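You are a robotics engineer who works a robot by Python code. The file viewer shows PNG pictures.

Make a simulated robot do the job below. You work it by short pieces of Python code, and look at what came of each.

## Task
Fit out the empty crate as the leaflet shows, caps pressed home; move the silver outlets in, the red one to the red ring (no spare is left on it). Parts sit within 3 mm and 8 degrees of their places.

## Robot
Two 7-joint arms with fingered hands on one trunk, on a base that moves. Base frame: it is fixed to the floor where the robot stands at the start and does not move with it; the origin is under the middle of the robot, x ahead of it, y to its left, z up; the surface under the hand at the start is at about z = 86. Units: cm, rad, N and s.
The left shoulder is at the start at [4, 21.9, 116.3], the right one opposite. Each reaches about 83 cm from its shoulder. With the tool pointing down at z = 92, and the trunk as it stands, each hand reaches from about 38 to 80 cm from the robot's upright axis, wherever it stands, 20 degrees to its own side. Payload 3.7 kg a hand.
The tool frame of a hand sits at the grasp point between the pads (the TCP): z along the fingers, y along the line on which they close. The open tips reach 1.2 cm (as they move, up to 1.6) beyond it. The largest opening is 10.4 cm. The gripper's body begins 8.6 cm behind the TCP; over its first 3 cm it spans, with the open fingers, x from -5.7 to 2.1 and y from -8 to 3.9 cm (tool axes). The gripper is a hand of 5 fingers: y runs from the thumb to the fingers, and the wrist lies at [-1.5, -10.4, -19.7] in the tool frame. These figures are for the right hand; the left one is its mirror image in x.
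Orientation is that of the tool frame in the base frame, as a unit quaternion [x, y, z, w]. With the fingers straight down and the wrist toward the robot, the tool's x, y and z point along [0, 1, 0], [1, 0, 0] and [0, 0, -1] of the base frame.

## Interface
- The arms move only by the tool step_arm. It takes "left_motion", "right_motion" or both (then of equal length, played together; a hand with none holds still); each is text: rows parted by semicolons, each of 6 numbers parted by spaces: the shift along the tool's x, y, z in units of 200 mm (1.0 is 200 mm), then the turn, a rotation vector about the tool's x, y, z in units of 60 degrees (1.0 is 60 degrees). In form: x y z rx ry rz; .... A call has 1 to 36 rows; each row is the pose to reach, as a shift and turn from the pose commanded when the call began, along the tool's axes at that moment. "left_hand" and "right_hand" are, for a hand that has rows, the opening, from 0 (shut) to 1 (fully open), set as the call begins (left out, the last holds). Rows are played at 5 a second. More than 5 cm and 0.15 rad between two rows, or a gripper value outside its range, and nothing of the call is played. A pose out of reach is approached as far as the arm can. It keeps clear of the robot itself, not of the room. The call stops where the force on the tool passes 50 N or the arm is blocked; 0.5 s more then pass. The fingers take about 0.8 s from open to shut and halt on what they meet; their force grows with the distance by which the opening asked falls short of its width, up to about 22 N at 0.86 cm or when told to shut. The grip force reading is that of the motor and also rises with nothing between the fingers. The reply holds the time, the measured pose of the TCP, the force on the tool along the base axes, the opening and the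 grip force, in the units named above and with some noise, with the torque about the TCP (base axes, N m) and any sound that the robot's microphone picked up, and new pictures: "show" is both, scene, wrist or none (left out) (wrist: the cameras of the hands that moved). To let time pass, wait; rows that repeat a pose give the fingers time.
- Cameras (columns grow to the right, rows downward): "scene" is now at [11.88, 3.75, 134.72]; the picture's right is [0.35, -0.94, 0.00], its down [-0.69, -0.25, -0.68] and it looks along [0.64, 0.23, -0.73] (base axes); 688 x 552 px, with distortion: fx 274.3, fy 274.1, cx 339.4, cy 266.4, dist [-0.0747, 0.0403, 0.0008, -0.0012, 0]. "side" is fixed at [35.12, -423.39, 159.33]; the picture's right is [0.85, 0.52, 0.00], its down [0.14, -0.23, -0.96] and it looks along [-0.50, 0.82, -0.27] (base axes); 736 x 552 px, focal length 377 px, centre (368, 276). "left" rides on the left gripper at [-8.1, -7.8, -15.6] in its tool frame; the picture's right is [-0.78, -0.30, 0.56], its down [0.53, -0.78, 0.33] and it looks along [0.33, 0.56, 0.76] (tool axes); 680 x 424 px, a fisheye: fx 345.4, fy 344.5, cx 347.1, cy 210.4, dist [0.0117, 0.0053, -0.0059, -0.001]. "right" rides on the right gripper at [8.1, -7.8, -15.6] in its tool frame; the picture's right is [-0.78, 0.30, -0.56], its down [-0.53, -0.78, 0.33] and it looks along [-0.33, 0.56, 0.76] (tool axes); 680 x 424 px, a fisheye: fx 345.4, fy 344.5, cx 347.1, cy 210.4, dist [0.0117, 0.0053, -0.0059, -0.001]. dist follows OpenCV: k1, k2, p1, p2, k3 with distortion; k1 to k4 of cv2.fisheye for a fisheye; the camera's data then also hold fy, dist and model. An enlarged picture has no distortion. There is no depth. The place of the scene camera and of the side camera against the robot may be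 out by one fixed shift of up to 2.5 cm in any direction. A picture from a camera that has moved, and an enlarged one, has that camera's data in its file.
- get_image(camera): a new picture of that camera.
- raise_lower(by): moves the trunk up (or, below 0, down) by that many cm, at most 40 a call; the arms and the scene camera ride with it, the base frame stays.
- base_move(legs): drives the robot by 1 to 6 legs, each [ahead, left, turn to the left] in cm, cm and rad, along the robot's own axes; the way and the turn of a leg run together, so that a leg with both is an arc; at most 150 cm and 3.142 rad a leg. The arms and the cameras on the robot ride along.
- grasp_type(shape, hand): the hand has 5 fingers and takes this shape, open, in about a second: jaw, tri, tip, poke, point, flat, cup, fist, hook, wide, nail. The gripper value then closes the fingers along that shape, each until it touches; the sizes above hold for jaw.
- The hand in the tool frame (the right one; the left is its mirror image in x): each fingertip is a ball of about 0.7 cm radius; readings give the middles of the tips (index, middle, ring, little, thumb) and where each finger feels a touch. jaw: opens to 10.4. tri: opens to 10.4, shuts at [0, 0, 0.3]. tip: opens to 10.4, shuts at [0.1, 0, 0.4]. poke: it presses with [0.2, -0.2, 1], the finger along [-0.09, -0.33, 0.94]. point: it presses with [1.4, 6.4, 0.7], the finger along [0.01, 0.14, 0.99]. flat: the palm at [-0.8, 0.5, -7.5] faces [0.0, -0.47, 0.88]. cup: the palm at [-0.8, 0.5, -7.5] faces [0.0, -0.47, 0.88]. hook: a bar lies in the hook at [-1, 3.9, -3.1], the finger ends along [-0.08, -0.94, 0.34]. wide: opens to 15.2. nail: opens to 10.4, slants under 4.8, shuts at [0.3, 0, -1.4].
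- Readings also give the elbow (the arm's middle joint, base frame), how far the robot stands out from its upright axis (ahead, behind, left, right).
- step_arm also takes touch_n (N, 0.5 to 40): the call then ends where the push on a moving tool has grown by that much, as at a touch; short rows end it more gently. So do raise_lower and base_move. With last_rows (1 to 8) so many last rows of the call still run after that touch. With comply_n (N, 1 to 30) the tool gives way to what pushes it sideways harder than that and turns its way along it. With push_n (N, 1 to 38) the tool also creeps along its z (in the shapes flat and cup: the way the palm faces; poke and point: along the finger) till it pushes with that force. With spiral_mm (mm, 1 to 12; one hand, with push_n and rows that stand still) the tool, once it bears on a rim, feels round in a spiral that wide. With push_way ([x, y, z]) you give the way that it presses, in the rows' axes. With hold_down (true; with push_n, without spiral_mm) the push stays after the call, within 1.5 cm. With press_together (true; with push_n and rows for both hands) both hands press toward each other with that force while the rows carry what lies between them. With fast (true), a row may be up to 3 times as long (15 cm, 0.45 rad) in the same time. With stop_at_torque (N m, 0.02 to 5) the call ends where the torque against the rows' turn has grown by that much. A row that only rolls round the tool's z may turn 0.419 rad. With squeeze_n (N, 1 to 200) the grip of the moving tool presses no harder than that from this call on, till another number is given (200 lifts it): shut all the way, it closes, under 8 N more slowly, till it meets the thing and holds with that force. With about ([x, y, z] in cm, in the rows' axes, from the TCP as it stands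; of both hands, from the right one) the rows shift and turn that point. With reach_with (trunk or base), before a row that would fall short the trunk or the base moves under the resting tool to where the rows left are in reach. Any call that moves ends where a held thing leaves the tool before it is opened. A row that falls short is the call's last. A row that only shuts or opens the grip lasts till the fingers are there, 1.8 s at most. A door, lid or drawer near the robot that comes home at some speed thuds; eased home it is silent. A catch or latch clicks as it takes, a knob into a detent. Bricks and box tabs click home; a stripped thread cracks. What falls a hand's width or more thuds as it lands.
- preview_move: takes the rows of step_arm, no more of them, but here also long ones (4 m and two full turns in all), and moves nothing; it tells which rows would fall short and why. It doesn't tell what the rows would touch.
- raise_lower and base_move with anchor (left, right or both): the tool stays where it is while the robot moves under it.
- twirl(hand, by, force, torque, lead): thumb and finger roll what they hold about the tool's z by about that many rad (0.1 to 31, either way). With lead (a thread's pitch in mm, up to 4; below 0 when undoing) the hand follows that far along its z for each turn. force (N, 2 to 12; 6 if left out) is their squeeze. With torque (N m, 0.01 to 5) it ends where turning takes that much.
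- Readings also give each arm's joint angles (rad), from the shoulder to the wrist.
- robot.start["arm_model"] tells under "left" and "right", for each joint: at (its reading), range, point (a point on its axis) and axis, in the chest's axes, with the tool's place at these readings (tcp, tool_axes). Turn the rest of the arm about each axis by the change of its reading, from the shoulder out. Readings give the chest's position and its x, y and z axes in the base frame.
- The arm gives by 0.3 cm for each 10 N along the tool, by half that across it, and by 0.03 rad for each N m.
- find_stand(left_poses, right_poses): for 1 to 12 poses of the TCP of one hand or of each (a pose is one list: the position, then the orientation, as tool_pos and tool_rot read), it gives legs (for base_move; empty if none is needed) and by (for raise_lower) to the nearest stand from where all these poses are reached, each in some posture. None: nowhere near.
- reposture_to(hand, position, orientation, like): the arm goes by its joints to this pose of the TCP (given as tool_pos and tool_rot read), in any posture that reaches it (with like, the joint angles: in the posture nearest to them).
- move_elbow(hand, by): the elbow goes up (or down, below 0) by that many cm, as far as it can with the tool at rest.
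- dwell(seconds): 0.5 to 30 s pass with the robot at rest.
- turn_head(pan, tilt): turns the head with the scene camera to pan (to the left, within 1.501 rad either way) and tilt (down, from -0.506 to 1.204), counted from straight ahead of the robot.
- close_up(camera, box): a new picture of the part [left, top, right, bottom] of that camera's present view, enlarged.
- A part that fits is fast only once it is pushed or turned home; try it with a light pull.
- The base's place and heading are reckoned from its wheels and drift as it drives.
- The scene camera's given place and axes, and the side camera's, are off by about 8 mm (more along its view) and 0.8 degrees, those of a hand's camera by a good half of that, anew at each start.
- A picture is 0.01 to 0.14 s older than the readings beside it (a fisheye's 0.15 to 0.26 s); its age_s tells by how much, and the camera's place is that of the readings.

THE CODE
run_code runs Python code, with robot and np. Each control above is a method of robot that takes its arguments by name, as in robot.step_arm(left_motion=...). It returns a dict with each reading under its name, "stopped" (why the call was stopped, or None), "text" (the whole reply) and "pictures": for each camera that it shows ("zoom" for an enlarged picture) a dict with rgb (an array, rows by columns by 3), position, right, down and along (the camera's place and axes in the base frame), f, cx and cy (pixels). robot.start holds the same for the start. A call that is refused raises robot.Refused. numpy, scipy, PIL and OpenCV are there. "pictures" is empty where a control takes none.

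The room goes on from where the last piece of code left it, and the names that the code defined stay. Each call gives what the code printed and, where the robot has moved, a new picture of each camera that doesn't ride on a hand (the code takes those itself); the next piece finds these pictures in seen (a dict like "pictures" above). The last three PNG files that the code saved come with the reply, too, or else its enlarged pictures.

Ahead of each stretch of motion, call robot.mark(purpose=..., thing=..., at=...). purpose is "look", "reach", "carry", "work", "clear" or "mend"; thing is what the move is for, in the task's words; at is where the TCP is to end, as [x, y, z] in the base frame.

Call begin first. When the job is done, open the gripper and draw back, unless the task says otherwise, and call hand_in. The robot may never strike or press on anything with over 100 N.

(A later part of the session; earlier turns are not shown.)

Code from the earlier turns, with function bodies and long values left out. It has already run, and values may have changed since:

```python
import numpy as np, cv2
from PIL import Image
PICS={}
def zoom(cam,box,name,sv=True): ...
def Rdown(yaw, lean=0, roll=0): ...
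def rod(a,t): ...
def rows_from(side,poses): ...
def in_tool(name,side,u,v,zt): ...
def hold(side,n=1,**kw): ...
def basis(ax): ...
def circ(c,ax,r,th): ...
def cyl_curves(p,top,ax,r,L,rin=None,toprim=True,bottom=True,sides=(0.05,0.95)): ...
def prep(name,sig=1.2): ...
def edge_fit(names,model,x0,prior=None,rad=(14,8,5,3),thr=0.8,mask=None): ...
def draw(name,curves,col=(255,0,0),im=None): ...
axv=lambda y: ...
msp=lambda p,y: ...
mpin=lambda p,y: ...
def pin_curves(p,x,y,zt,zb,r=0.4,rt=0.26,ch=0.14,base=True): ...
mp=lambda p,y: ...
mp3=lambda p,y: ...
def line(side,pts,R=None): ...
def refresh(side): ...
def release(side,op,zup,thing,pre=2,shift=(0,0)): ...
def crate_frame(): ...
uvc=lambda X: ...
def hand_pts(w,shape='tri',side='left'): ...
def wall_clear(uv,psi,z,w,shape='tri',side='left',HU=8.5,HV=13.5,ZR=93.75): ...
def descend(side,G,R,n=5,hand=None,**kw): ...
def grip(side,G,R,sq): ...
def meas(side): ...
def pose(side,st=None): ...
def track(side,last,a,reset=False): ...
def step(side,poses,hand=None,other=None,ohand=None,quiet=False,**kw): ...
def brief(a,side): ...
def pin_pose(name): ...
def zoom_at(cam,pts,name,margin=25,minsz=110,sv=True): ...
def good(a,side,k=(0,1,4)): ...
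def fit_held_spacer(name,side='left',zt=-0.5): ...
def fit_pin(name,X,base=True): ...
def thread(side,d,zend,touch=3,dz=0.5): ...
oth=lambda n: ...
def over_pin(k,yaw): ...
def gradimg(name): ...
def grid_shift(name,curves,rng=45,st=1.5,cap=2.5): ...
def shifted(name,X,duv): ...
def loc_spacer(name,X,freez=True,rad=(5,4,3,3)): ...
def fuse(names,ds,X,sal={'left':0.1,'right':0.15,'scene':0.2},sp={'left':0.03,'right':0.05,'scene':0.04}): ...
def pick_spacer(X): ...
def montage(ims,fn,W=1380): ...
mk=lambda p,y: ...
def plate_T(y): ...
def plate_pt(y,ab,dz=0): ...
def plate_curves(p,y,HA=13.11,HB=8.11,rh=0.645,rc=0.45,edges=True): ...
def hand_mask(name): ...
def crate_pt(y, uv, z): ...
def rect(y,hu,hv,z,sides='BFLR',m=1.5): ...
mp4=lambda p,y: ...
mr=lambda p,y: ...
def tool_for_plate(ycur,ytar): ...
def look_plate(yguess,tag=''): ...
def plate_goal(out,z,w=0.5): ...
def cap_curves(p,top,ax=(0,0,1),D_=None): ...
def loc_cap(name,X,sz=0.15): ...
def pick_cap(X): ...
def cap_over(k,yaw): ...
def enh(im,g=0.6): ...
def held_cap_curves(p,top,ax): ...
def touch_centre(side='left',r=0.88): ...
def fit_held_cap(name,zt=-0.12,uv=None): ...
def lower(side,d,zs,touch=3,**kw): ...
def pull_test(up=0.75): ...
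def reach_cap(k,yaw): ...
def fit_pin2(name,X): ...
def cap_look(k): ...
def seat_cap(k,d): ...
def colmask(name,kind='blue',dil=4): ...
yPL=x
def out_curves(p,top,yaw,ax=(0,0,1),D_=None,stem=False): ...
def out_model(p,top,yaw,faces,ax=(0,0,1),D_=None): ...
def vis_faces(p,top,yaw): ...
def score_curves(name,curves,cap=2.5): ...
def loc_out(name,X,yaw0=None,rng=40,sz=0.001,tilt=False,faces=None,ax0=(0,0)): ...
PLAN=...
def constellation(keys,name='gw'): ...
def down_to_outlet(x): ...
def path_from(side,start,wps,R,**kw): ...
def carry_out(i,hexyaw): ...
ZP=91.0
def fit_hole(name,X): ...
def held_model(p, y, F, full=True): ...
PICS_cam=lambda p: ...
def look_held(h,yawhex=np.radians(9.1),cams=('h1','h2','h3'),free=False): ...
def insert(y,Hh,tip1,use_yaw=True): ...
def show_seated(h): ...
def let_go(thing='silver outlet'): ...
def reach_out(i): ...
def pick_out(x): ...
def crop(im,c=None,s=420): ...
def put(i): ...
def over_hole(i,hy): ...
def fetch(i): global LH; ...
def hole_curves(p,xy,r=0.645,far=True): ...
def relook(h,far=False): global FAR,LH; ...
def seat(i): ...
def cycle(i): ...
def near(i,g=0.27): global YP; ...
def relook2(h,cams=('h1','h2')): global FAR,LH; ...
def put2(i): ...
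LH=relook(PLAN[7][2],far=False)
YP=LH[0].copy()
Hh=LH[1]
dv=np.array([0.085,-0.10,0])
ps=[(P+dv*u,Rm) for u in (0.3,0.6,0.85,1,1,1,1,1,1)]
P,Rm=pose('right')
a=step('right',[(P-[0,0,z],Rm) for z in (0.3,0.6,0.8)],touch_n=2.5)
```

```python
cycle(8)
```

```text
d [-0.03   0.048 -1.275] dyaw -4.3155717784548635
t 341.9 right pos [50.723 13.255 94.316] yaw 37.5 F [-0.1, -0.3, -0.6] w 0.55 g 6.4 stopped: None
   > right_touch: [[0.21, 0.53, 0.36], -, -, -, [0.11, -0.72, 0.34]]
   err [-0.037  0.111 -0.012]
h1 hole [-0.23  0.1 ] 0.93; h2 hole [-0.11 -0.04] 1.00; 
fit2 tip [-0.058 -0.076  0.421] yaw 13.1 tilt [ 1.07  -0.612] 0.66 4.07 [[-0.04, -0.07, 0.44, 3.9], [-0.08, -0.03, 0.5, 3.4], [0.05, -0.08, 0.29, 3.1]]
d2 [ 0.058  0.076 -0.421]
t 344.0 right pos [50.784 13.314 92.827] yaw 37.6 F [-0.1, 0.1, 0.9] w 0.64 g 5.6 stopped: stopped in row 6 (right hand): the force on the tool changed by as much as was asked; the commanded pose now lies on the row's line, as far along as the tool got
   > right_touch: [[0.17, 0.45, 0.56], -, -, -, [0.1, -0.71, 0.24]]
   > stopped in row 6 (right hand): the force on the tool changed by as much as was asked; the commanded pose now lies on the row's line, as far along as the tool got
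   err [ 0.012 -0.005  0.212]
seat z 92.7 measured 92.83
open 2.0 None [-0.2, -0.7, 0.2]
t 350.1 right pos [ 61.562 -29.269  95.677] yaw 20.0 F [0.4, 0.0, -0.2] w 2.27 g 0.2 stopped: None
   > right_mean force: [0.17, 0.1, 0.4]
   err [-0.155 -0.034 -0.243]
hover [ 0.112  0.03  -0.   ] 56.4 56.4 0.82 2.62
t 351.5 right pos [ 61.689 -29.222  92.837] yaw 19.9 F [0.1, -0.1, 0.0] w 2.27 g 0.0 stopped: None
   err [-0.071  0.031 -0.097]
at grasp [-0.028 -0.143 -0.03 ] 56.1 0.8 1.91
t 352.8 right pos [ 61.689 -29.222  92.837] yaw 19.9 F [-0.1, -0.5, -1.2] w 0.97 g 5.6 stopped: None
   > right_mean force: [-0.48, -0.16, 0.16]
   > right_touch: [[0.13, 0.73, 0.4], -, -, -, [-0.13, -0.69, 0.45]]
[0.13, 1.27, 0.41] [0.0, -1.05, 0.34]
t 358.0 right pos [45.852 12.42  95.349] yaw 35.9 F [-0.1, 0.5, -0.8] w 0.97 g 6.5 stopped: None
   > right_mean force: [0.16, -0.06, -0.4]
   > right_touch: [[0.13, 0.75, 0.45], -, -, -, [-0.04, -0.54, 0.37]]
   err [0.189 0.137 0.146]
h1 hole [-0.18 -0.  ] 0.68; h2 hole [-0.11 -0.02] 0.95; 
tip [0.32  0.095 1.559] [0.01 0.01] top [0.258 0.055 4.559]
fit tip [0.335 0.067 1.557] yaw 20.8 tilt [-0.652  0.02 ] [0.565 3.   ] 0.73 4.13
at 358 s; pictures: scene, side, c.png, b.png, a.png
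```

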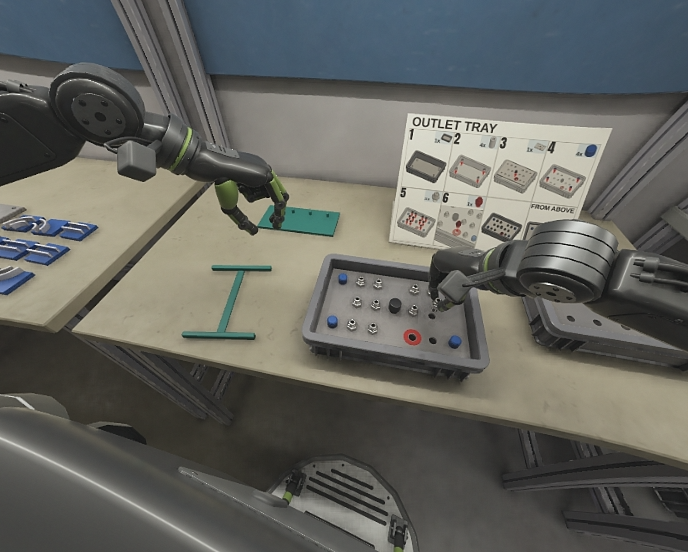

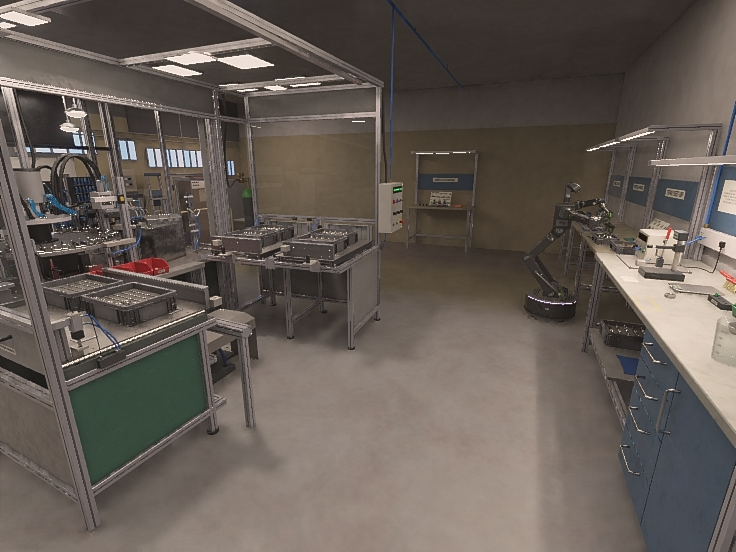

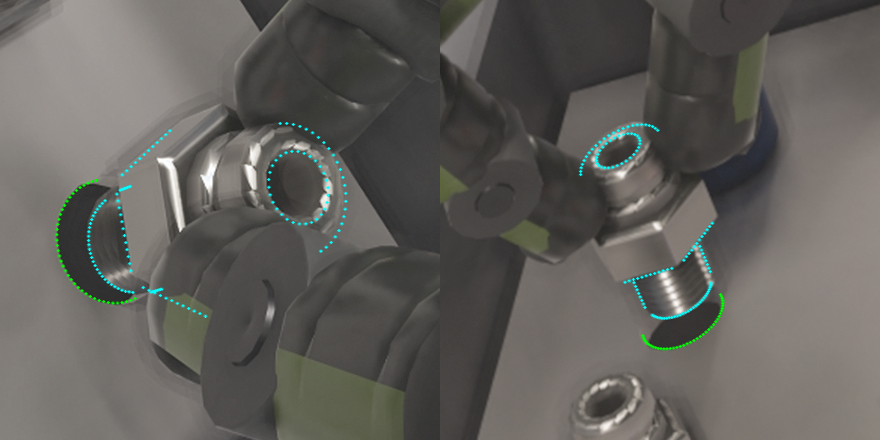

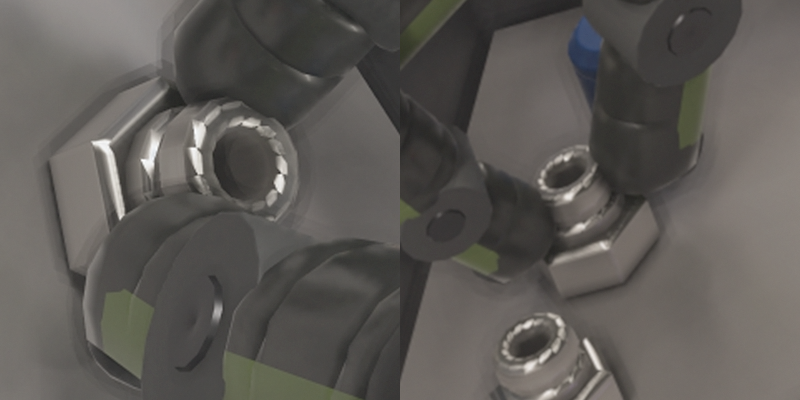

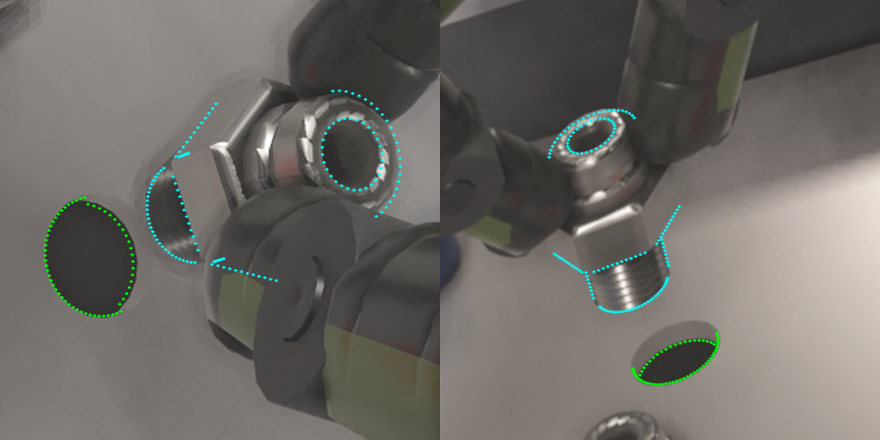

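```python
def near(i,g=0.25):
    global YP
    y,Hh,ims,tip1=LH
    P,Rm=pose('right'); tip=(2*y[:3]+tip1)/3; d=Hh-tip; dyaw=np.clip(((9.1-np.degrees(y[3])+30)%60-30),-12,12)
    if abs(dyaw)<4.5: dyaw=0
    dyaw*=0.88
    R=rod([0,0,1],np.radians(dyaw))@Rm; gap=-d[2]-g; print('d',d,'dyaw',dyaw)
    ps=[(np.array([P[0]+d[0],P[1]+d[1],P[2]-gap*u]),rod([0,0,1],np.radians(dyaw*w))@Rm) for u,w in ((0.3,0.5),(0.75,1),(1,1),(1,1),(1,1))]
    YP=y.copy(); YP[:3]=Hh+[0,0,g]; YP[3]+=np.radians(dyaw)
    return step('right',ps)
cycle(9)
```

```text
d [-0.33  -0.076 -1.558] dyaw -10.264241596664087
t 359.0 right pos [45.532 12.32  94.067] yaw 25.7 F [-0.1, 0.3, 0.0] w 0.97 g 5.9 stopped: None
   > right_mean force: [0.05, 0.58, 0.04]
   > right_touch: [[0.04, 0.83, 0.38], -, -, -, [-0.07, -0.53, 0.35]]
   err [ 0.052 -0.116  0.128]
h1 hole [-0.2   0.13] 0.95; h2 hole [-0.12 -0.01] 0.97; 
fit2 tip [ 0.068 -0.158  0.214] yaw 9.5 tilt [-0.186 -0.292] 0.76 4.92 [[0.07, -0.16, 0.21, 4.8], [0.06, -0.15, 0.23, 4.4], [-0.01, 0.0, 0.37, 3.8]]
d2 [-0.068  0.158 -0.214]
t 360.7 right pos [45.488 12.47  92.587] yaw 25.7 F [0.1, 0.1, 2.0] w 0.98 g 6.2 stopped: None
   > right_touch: [[0.04, 0.81, 0.35], -, -, -, [-0.05, -0.48, 0.42]]
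   err [0.082 0.095 0.079]
seat z 92.65 measured 92.65
open 2.23 None [-0.7, 0.3, -0.2]
t 366.8 right pos [ 56.056 -25.641  95.798] yaw 34.0 F [0.6, 0.1, -0.2] w 2.26 g 0.0 stopped: None
   > right_mean force: [-0.11, -0.01, -0.28]
   err [-0.119 -0.035  0.016]
hover [-0.082  0.077 -0.   ] 4.6 4.8 0.9 2.56
t 368.1 right pos [ 56.    -25.575  92.848] yaw 33.9 F [-0.5, 0.2, 0.1] w 2.26 g 0.1 stopped: None
   err [-0.159  0.085 -0.137]
at grasp [ 0.09 -0.03 -0.03] 4.7 0.49 2.24
t 369.2 right pos [ 56.    -25.575  92.848] yaw 33.9 F [-0.4, 1.0, 0.2] w 0.74 g 5.9 stopped: None
   > right_mean force: [-0.28, 0.1, 0.56]
   > right_touch: [[0.16, 0.67, 0.41], -, -, -, [0.01, -0.63, 0.3]]
[0.06, 1.08, 0.47] [-0.02, -1.17, 0.31]
t 374.0 right pos [40.862 11.59  95.297] yaw 41.3 F [1.0, -0.7, 0.1] w 0.6 g 5.7 stopped: None
   > right_mean force: [0.05, -0.1, -0.05]
   > right_touch: [[0.25, 0.66, 0.4], -, -, -, [0.07, -0.57, 0.47]]
   err [-0.067 -0.045 -0.06 ]
h1 hole [-0.03 -0.01] 0.82; h2 hole [-0.12  0.01] 0.97; 
tip [-0.057 -0.009  1.347] [0. 0.] top [0.014 0.065 4.347]
fit tip [-0.064 -0.02   1.358] yaw 14.4 tilt [1.076 1.222] [0.565 3.   ] 0.79 4.99
at 374 s; pictures: scene, side, c.png, b.png, a.png
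```

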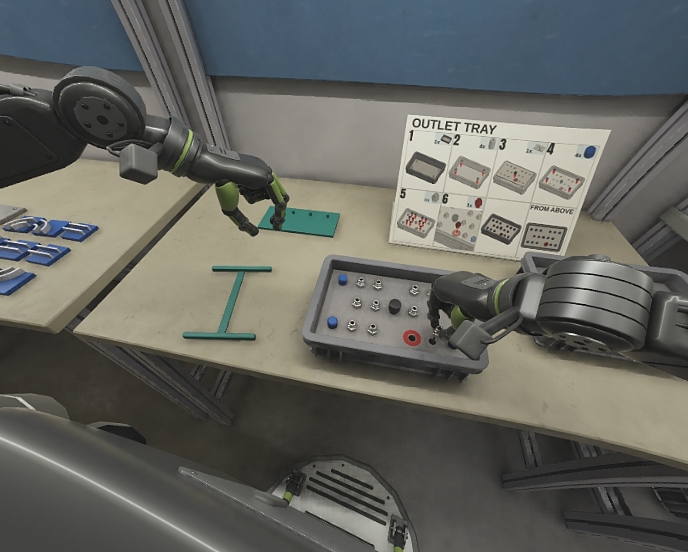

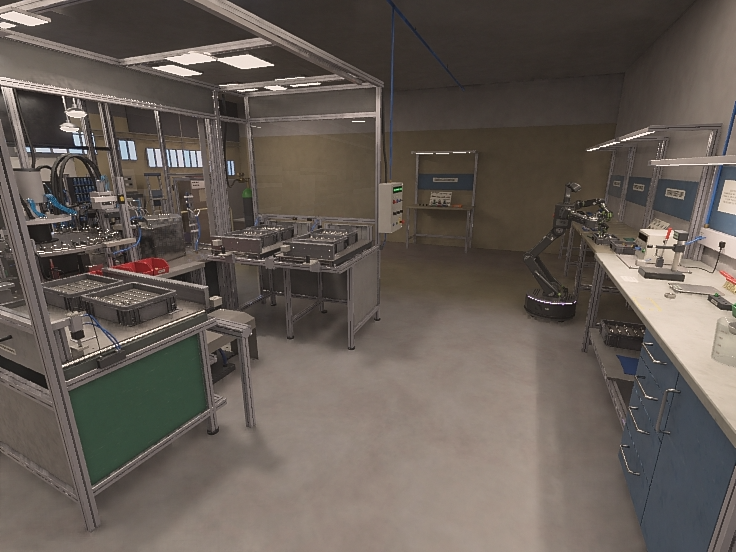

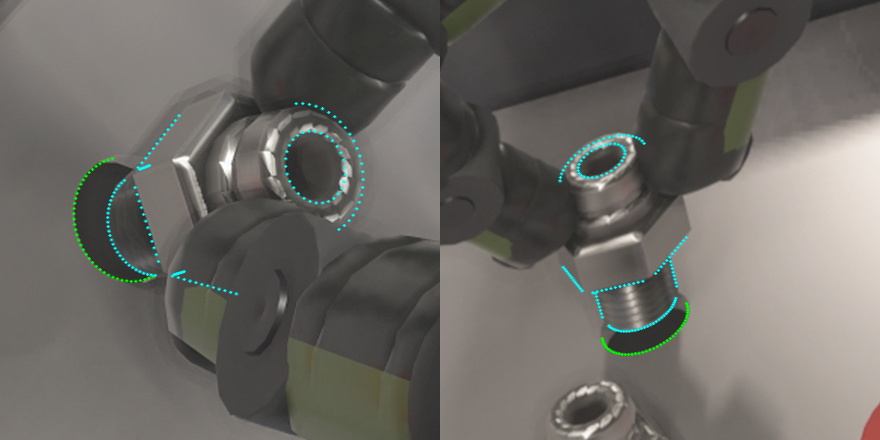

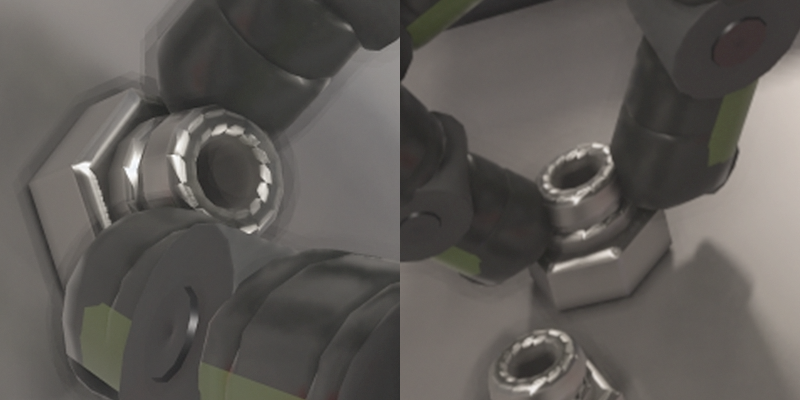

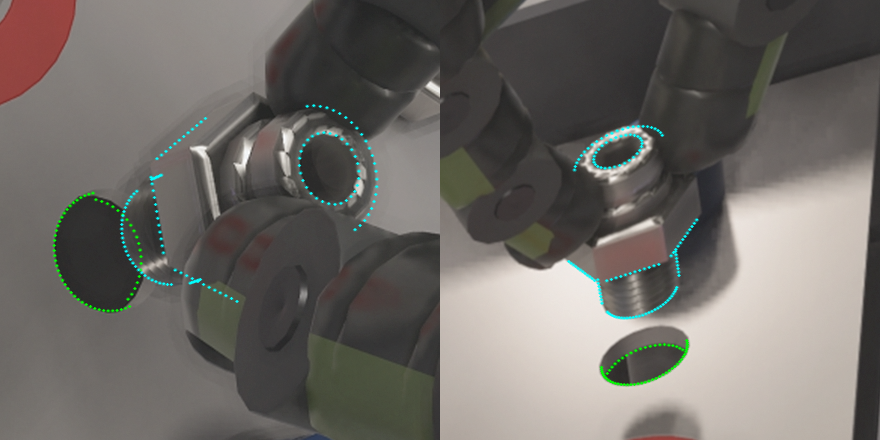

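```python
def over_hole(i,hy):
    a=carry_out(i,hy)
    if a is None or not good(a,'right',(0,4)): return None
    h=PLAN[i][2]; Hh=plate_pt(yPL,h)[0]; P,Rm=pose('right'); pts=[Hh,P,P-[0,0,2.9]]
    zoom_at('right',pts,'h1',margin=35,sv=False); zoom_at('left',pts,'h2',margin=20,minsz=70,sv=False)
    return look_held(h,cams=('h1','h2'))
LH[0][3]=np.radians(13.7)
cycle(10)
```

```text
d [ 0.061  0.017 -1.354] dyaw -4.048000000000001
t 375.1 right pos [40.921 11.613 94.19 ] yaw 37.3 F [0.3, -0.2, -0.7] w 0.6 g 5.9 stopped: None
   > right_mean force: [0.33, 0.33, -0.67]
   > right_touch: [[0.27, 0.58, 0.44], -, -, -, [0.14, -0.63, 0.44]]
   err [-0.017  0.059 -0.025]
h1 hole [-0.16  0.11] 0.90; h2 hole [-0.1   0.03] 1.00; 
fit2 tip [ 0.121 -0.099  0.236] yaw 10.8 tilt [1.26  0.745] 0.77 5.34 [[0.12, -0.1, 0.24, 5.3], [0.12, -0.1, 0.24, 5.3], [0.07, 0.05, 0.35, 4.4]]
d2 [-0.121  0.099 -0.236]
t 376.7 right pos [40.823 11.69  92.689] yaw 37.3 F [-0.3, 1.0, 3.2] w 0.6 g 5.8 stopped: None
   > right_touch: [[0.27, 0.6, 0.53], -, -, -, [0.09, -0.67, 0.3]]
   err [ 0.033 -0.057  0.12 ]
seat z 92.75 measured 92.79
open 1.9 None [0.1, 0.5, 0.2]
t 382.6 right pos [ 60.213 -20.379  95.783] yaw 8.0 F [0.6, -0.4, 0.5] w 1.88 g 0.1 stopped: None
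   > right_mean force: [-0.16, -0.18, -0.16]
   err [-0.002 -0.019 -0.133]
hover [0.035 0.168 0.   ] 38.1 38.4 0.83 3.14
t 383.9 right pos [ 60.232 -20.28   92.863] yaw 8.0 F [0.7, 0.1, -0.5] w 1.88 g 0.1 stopped: None
   err [-0.035 -0.104 -0.047]
at grasp [ 0.022 -0.167 -0.03 ] 38.0 0.64 2.48
t 385.2 right pos [ 60.232 -20.28   92.863] yaw 8.0 F [0.7, 0.2, 0.6] w 0.61 g 6.0 stopped: None
   > right_mean force: [0.1, -0.05, 0.12]
   > right_touch: [[0.04, 0.46, 0.53], -, -, -, [0.14, -0.62, 0.27]]
[0.17, 1.04, 0.46] [0.01, -1.21, 0.31]
t 390.2 right pos [40.323 15.041 95.312] yaw 39.1 F [0.2, -0.8, -0.9] w 0.55 g 6.0 stopped: None
   > right_mean force: [0.14, 0.1, -0.22]
   > right_touch: [[0.13, 0.48, 0.49], -, -, -, [0.11, -0.65, 0.32]]
   err [ 0.086 -0.062  0.131]
h1 hole [-0.2  -0.05] 0.76; h2 hole [-0.1 -0. ] 0.90; 
tip [ 0.035 -0.025  1.386] [0.01 0.01] top [0.091 0.013 4.386]
fit tip [ 0.032 -0.03   1.415] yaw 5.8 tilt [0.847 0.828] [0.572 3.   ] 0.82 4.6
at 390 s; pictures: scene, side, c.png, b.png, a.png
```

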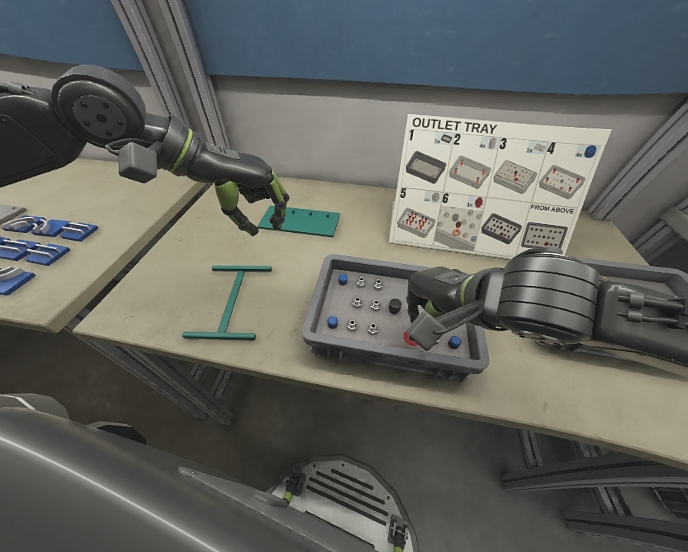

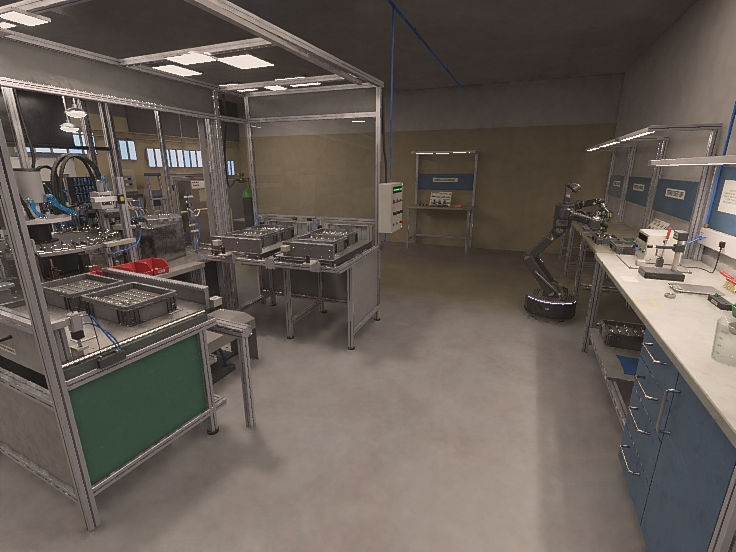

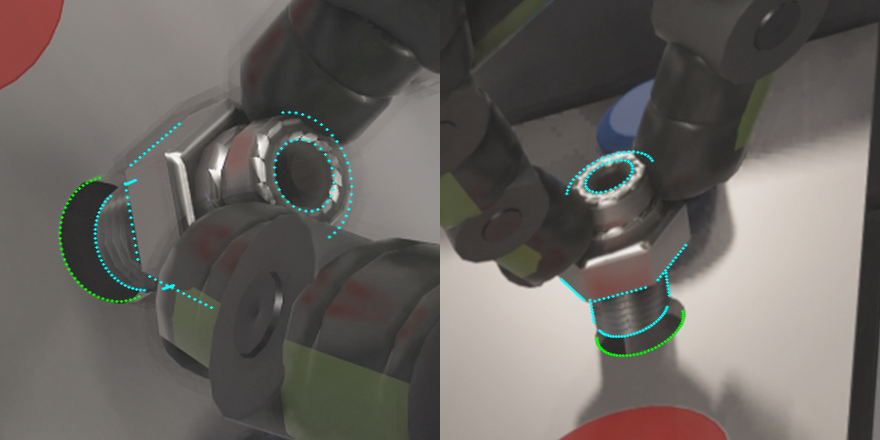

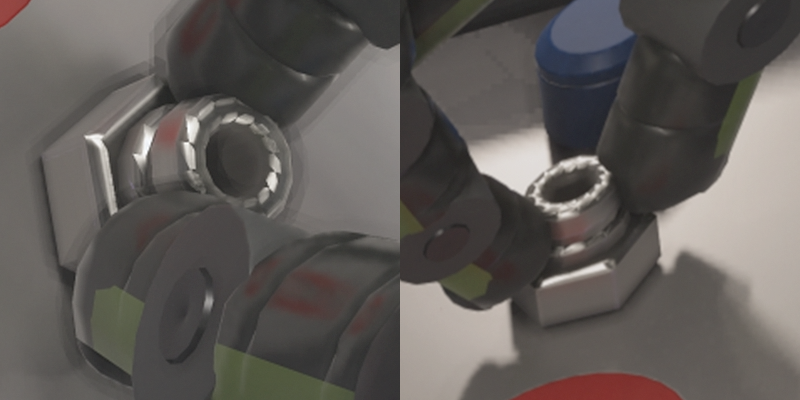

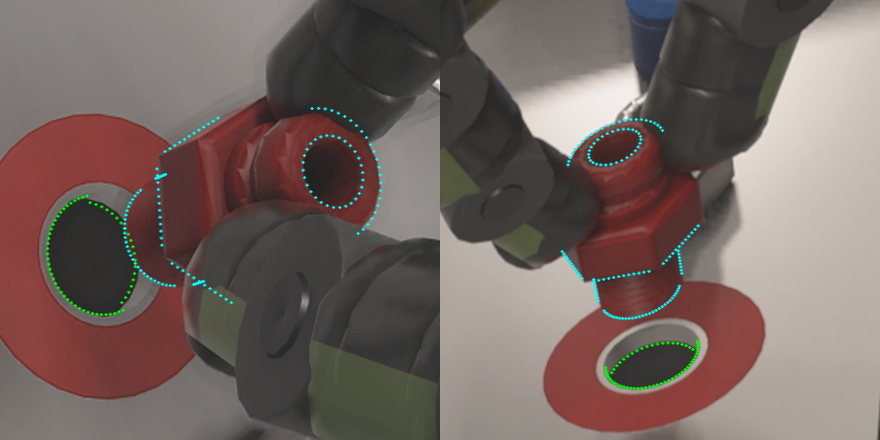

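```python
ok=put2(11); print(ok)
```

```text
d [-0.033  0.028 -1.406] dyaw 0.0
t 391.3 right pos [40.299 15.066 94.153] yaw 39.1 F [0.2, 0.1, 0.1] w 0.58 g 6.0 stopped: None
   > right_mean force: [0.09, -0.24, -0.02]
   > right_touch: [[0.11, 0.48, 0.54], -, -, -, [0.11, -0.7, 0.31]]
   err [ 0.077 -0.026 -0.034]
h1 hole [-0.13  0.07] 0.82; h2 hole [-0.1   0.02] 1.00; 
fit2 tip [-0.009 -0.118  0.193] yaw 7.0 tilt [0.698 0.766] 0.77 4.37 [[-0.01, -0.12, 0.17, 4.3], [-0.0, -0.12, 0.18, 4.2], [-0.02, -0.11, 0.18, 4.1]]
d2 [ 0.009  0.118 -0.193]
t 392.7 right pos [40.314 15.17  92.694] yaw 39.1 F [1.0, 0.0, 1.1] w 0.6 g 6.4 stopped: None
   > right_touch: [[0.15, 0.45, 0.5], -, -, -, [0.14, -0.66, 0.34]]
   err [0.064 0.039 0.123]
seat z 92.76 measured 92.8
True
at 393 s; pictures: scene, side, c.png, b.png
```

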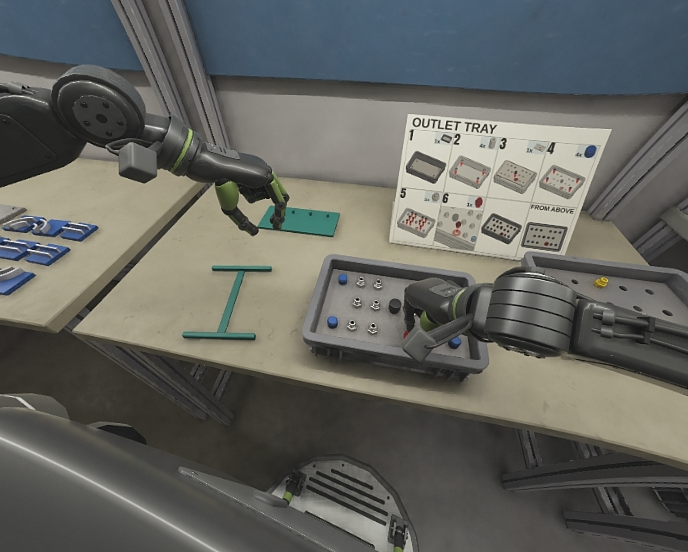

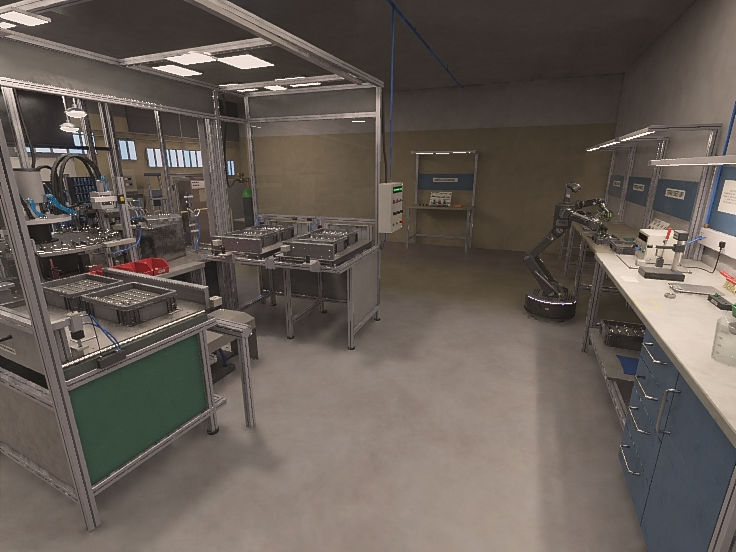

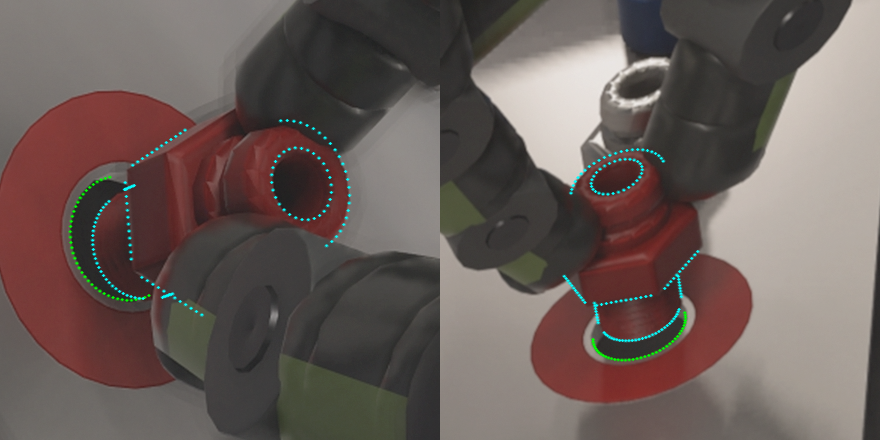

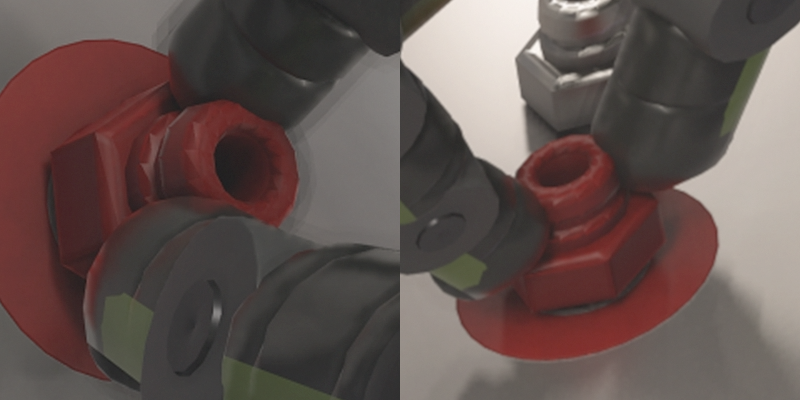

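```python
P,Rm=pose('right'); T=np.array([40.,-14.,107.]); R=Rdown(20)
lift=[(P+[0,0,z],Rm) for z in(0.5,1.4,2.6)]
ps=lift+path_from('right',lift[-1],[[P[0],P[1],103.0],T],R,blend=6,rot_span=(0.2,0.95))
t=robot.preview_move(right_motion=rows_from('right',ps))['text']; print(t)
if t.startswith('every'):
    let_go('red outlet')
    robot.mark(purpose='clear',thing='red outlet',at=[float(x) for x in T])
    a=step('right',ps+[ps[-1]])
    cs_=[plate_pt(yPL,(a_,b_))[0]+[0,0,z] for a_ in(-14,14) for b_ in(-9,9) for z in(0,2.5)]
    zoom_at('scene',cs_,'f1',margin=5,sv=False); Image.fromarray(enh(PICS['f1']['rgb'],.85)).save('a.png')
    zoom_at('left',cs_,'f2',margin=0,sv=False); Image.fromarray(enh(PICS['f2']['rgb'],.85)).save('b.png')
    zoom('scene',[385,105,615,265],'f3',False); Image.fromarray(PICS['f3']['rgb']).save('c.png')
```

```text
every row is in reach
right fingertips at the last pose, as now bent (base frame): [[40.8, -13.6, 106.4], [40.0, -15.0, 112.7], [40.3, -16.7, 113.4], [40.6, -17.8, 113.9], [38.8, -14.4, 106.5]]
open 2.44 None [-0.7, -0.2, -0.2]
t 398.2 right pos [ 39.993 -14.012 106.992] yaw 20.0 F [0.1, -0.1, 0.5] w 2.36 g 0.0 stopped: None
   err [-0.061 -0.098 -0.069]
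at 398 s; pictures: scene, side, a.png, b.png, c.png
```

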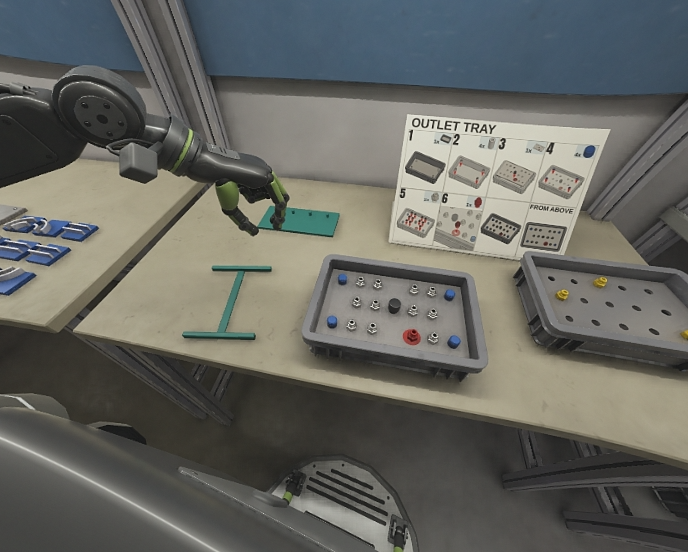

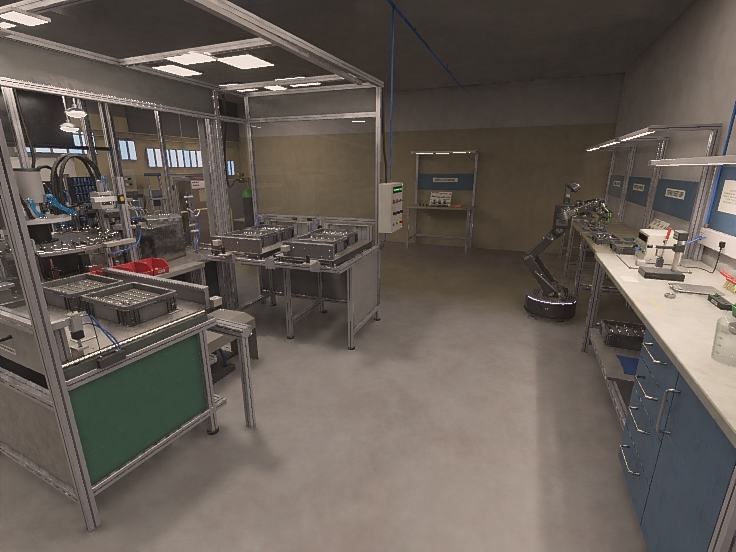

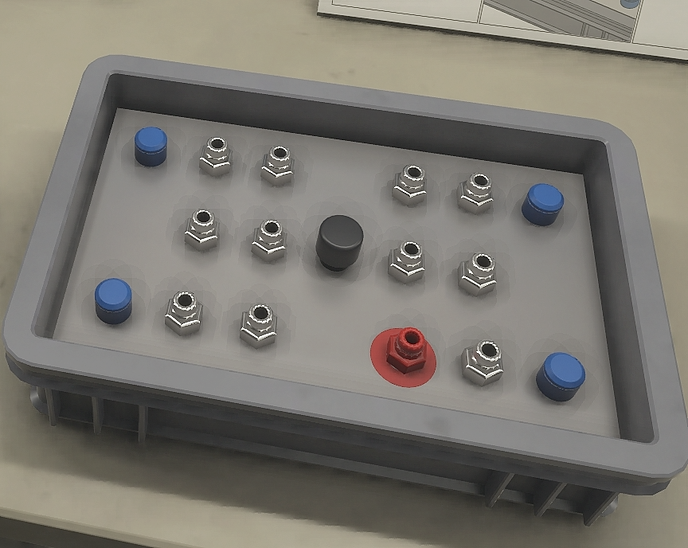

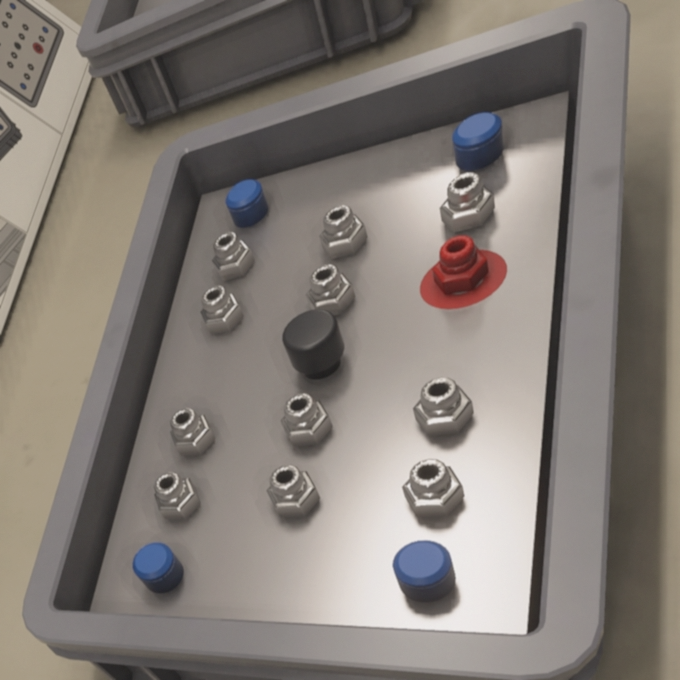

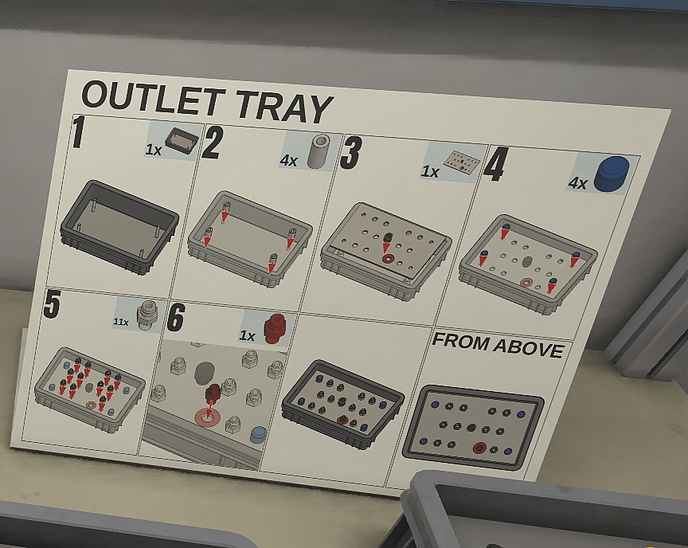

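```python
ims=[]
for k,py,h_ in PLAN:
    X=plate_pt(yPL,h_)[0]; X[2]=ZP; top=X+[0,0,1.8]; out=[]
    for cam_,nm,mg,ms in(('scene','v1',8,40),('left','v2',14,60)):
        zoom_at(cam_,[X,top],nm,margin=mg,minsz=ms,sv=False)
        x,q_,cv_,sc=loc_out(nm,top,np.radians(9.1),rng=45); out.append((x,q_,sc))
        if nm=='v2': ims.append(crop(enh(PICS[nm]['rgb'],.8),s=230))
    print(h_,[(np.round(o[0][:2]-top[:2],2).tolist(),round(float(np.degrees(o[0][3])%60),1),round(float(o[2]),1)) for o in out])
ims=[np.array(Image.fromarray(np.array(i_)).resize((230,230))) for i_ in ims]
Image.fromarray(np.vstack([np.hstack(ims[:6]),np.hstack(ims[6:])])).save('a.png')
zoom('scene',[505,240,688,386],'f4',False); Image.fromarray(enh(PICS['f4']['rgb'],.85)).save('b.png')
zoom('scene',[510,203,582,261],'f5',False); Image.fromarray(PICS['f5']['rgb']).save('c.png')
```

```text
(7, 5) [([0.0, -0.14], 5.3, 2.9), ([0.01, -0.03], 5.8, 2.9)]
(7, 0) [([0.02, -0.11], 8.4, 2.7), ([0.02, 0.01], 8.8, 3.2)]
(7, -5) [([0.01, 0.04], 7.7, 2.9), ([0.01, 0.18], 7.2, 3.6)]
(3.5, 5) [([0.0, -0.04], 5.6, 2.8), ([-0.0, 0.06], 5.9, 3.1)]
(3.5, 0) [([0.03, -0.08], 7.9, 2.8), ([0.01, 0.03], 9.0, 3.1)]
(3.5, -5) [([0.04, -0.07], 10.0, 2.9), ([0.02, 0.05], 10.9, 3.4)]
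(-3.5, 5) [([0.04, -0.14], 6.8, 3.0), ([-0.0, -0.04], 5.9, 2.8)]
(-3.5, 0) [([0.05, -0.01], 10.1, 2.6), ([0.0, 0.1], 9.0, 2.8)]
(-7, 5) [([0.13, -0.06], 12.8, 2.9), ([0.07, 0.04], 12.5, 3.2)]
(-7, 0) [([-0.02, -0.0], 9.5, 2.7), ([-0.09, 0.09], 9.9, 3.4)]
(-7, -5) [([0.1, -0.04], 11.6, 2.7), ([0.03, 0.08], 11.5, 3.1)]
(-3.5, -5) [([0.06, -0.07], 6.1, 2.8), ([0.02, 0.05], 6.7, 3.2)]
at 398 s; pictures: a.png, b.png, c.png
```

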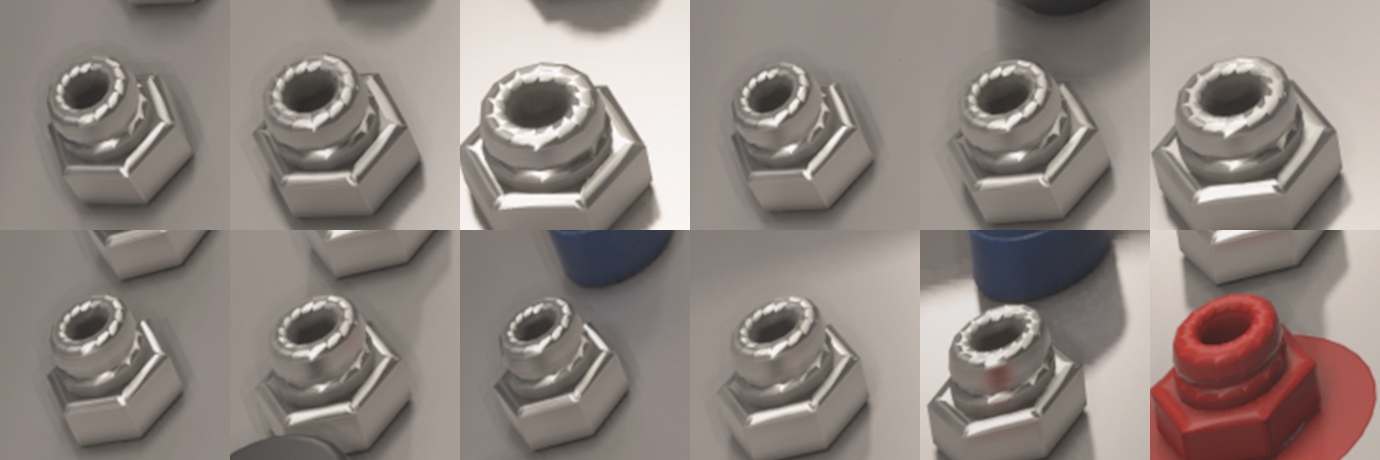

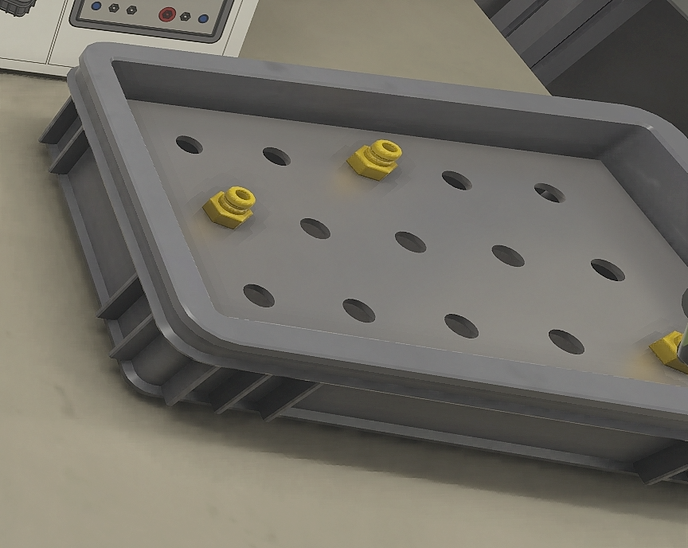

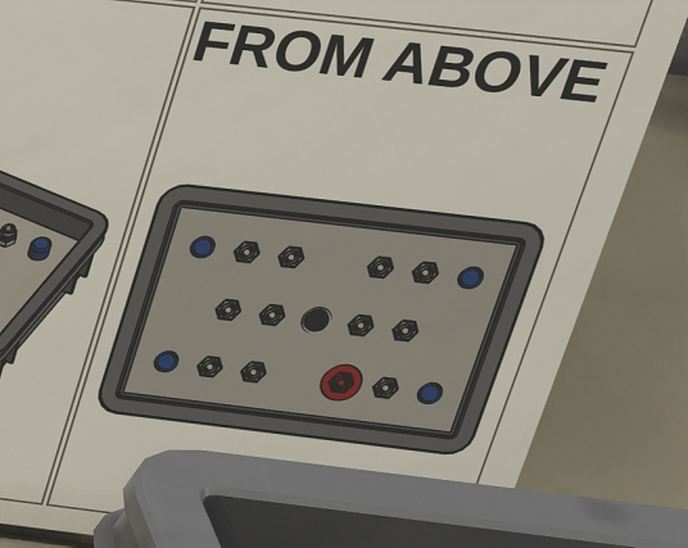

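Request:
hand_in()

```text
Handed in.
```

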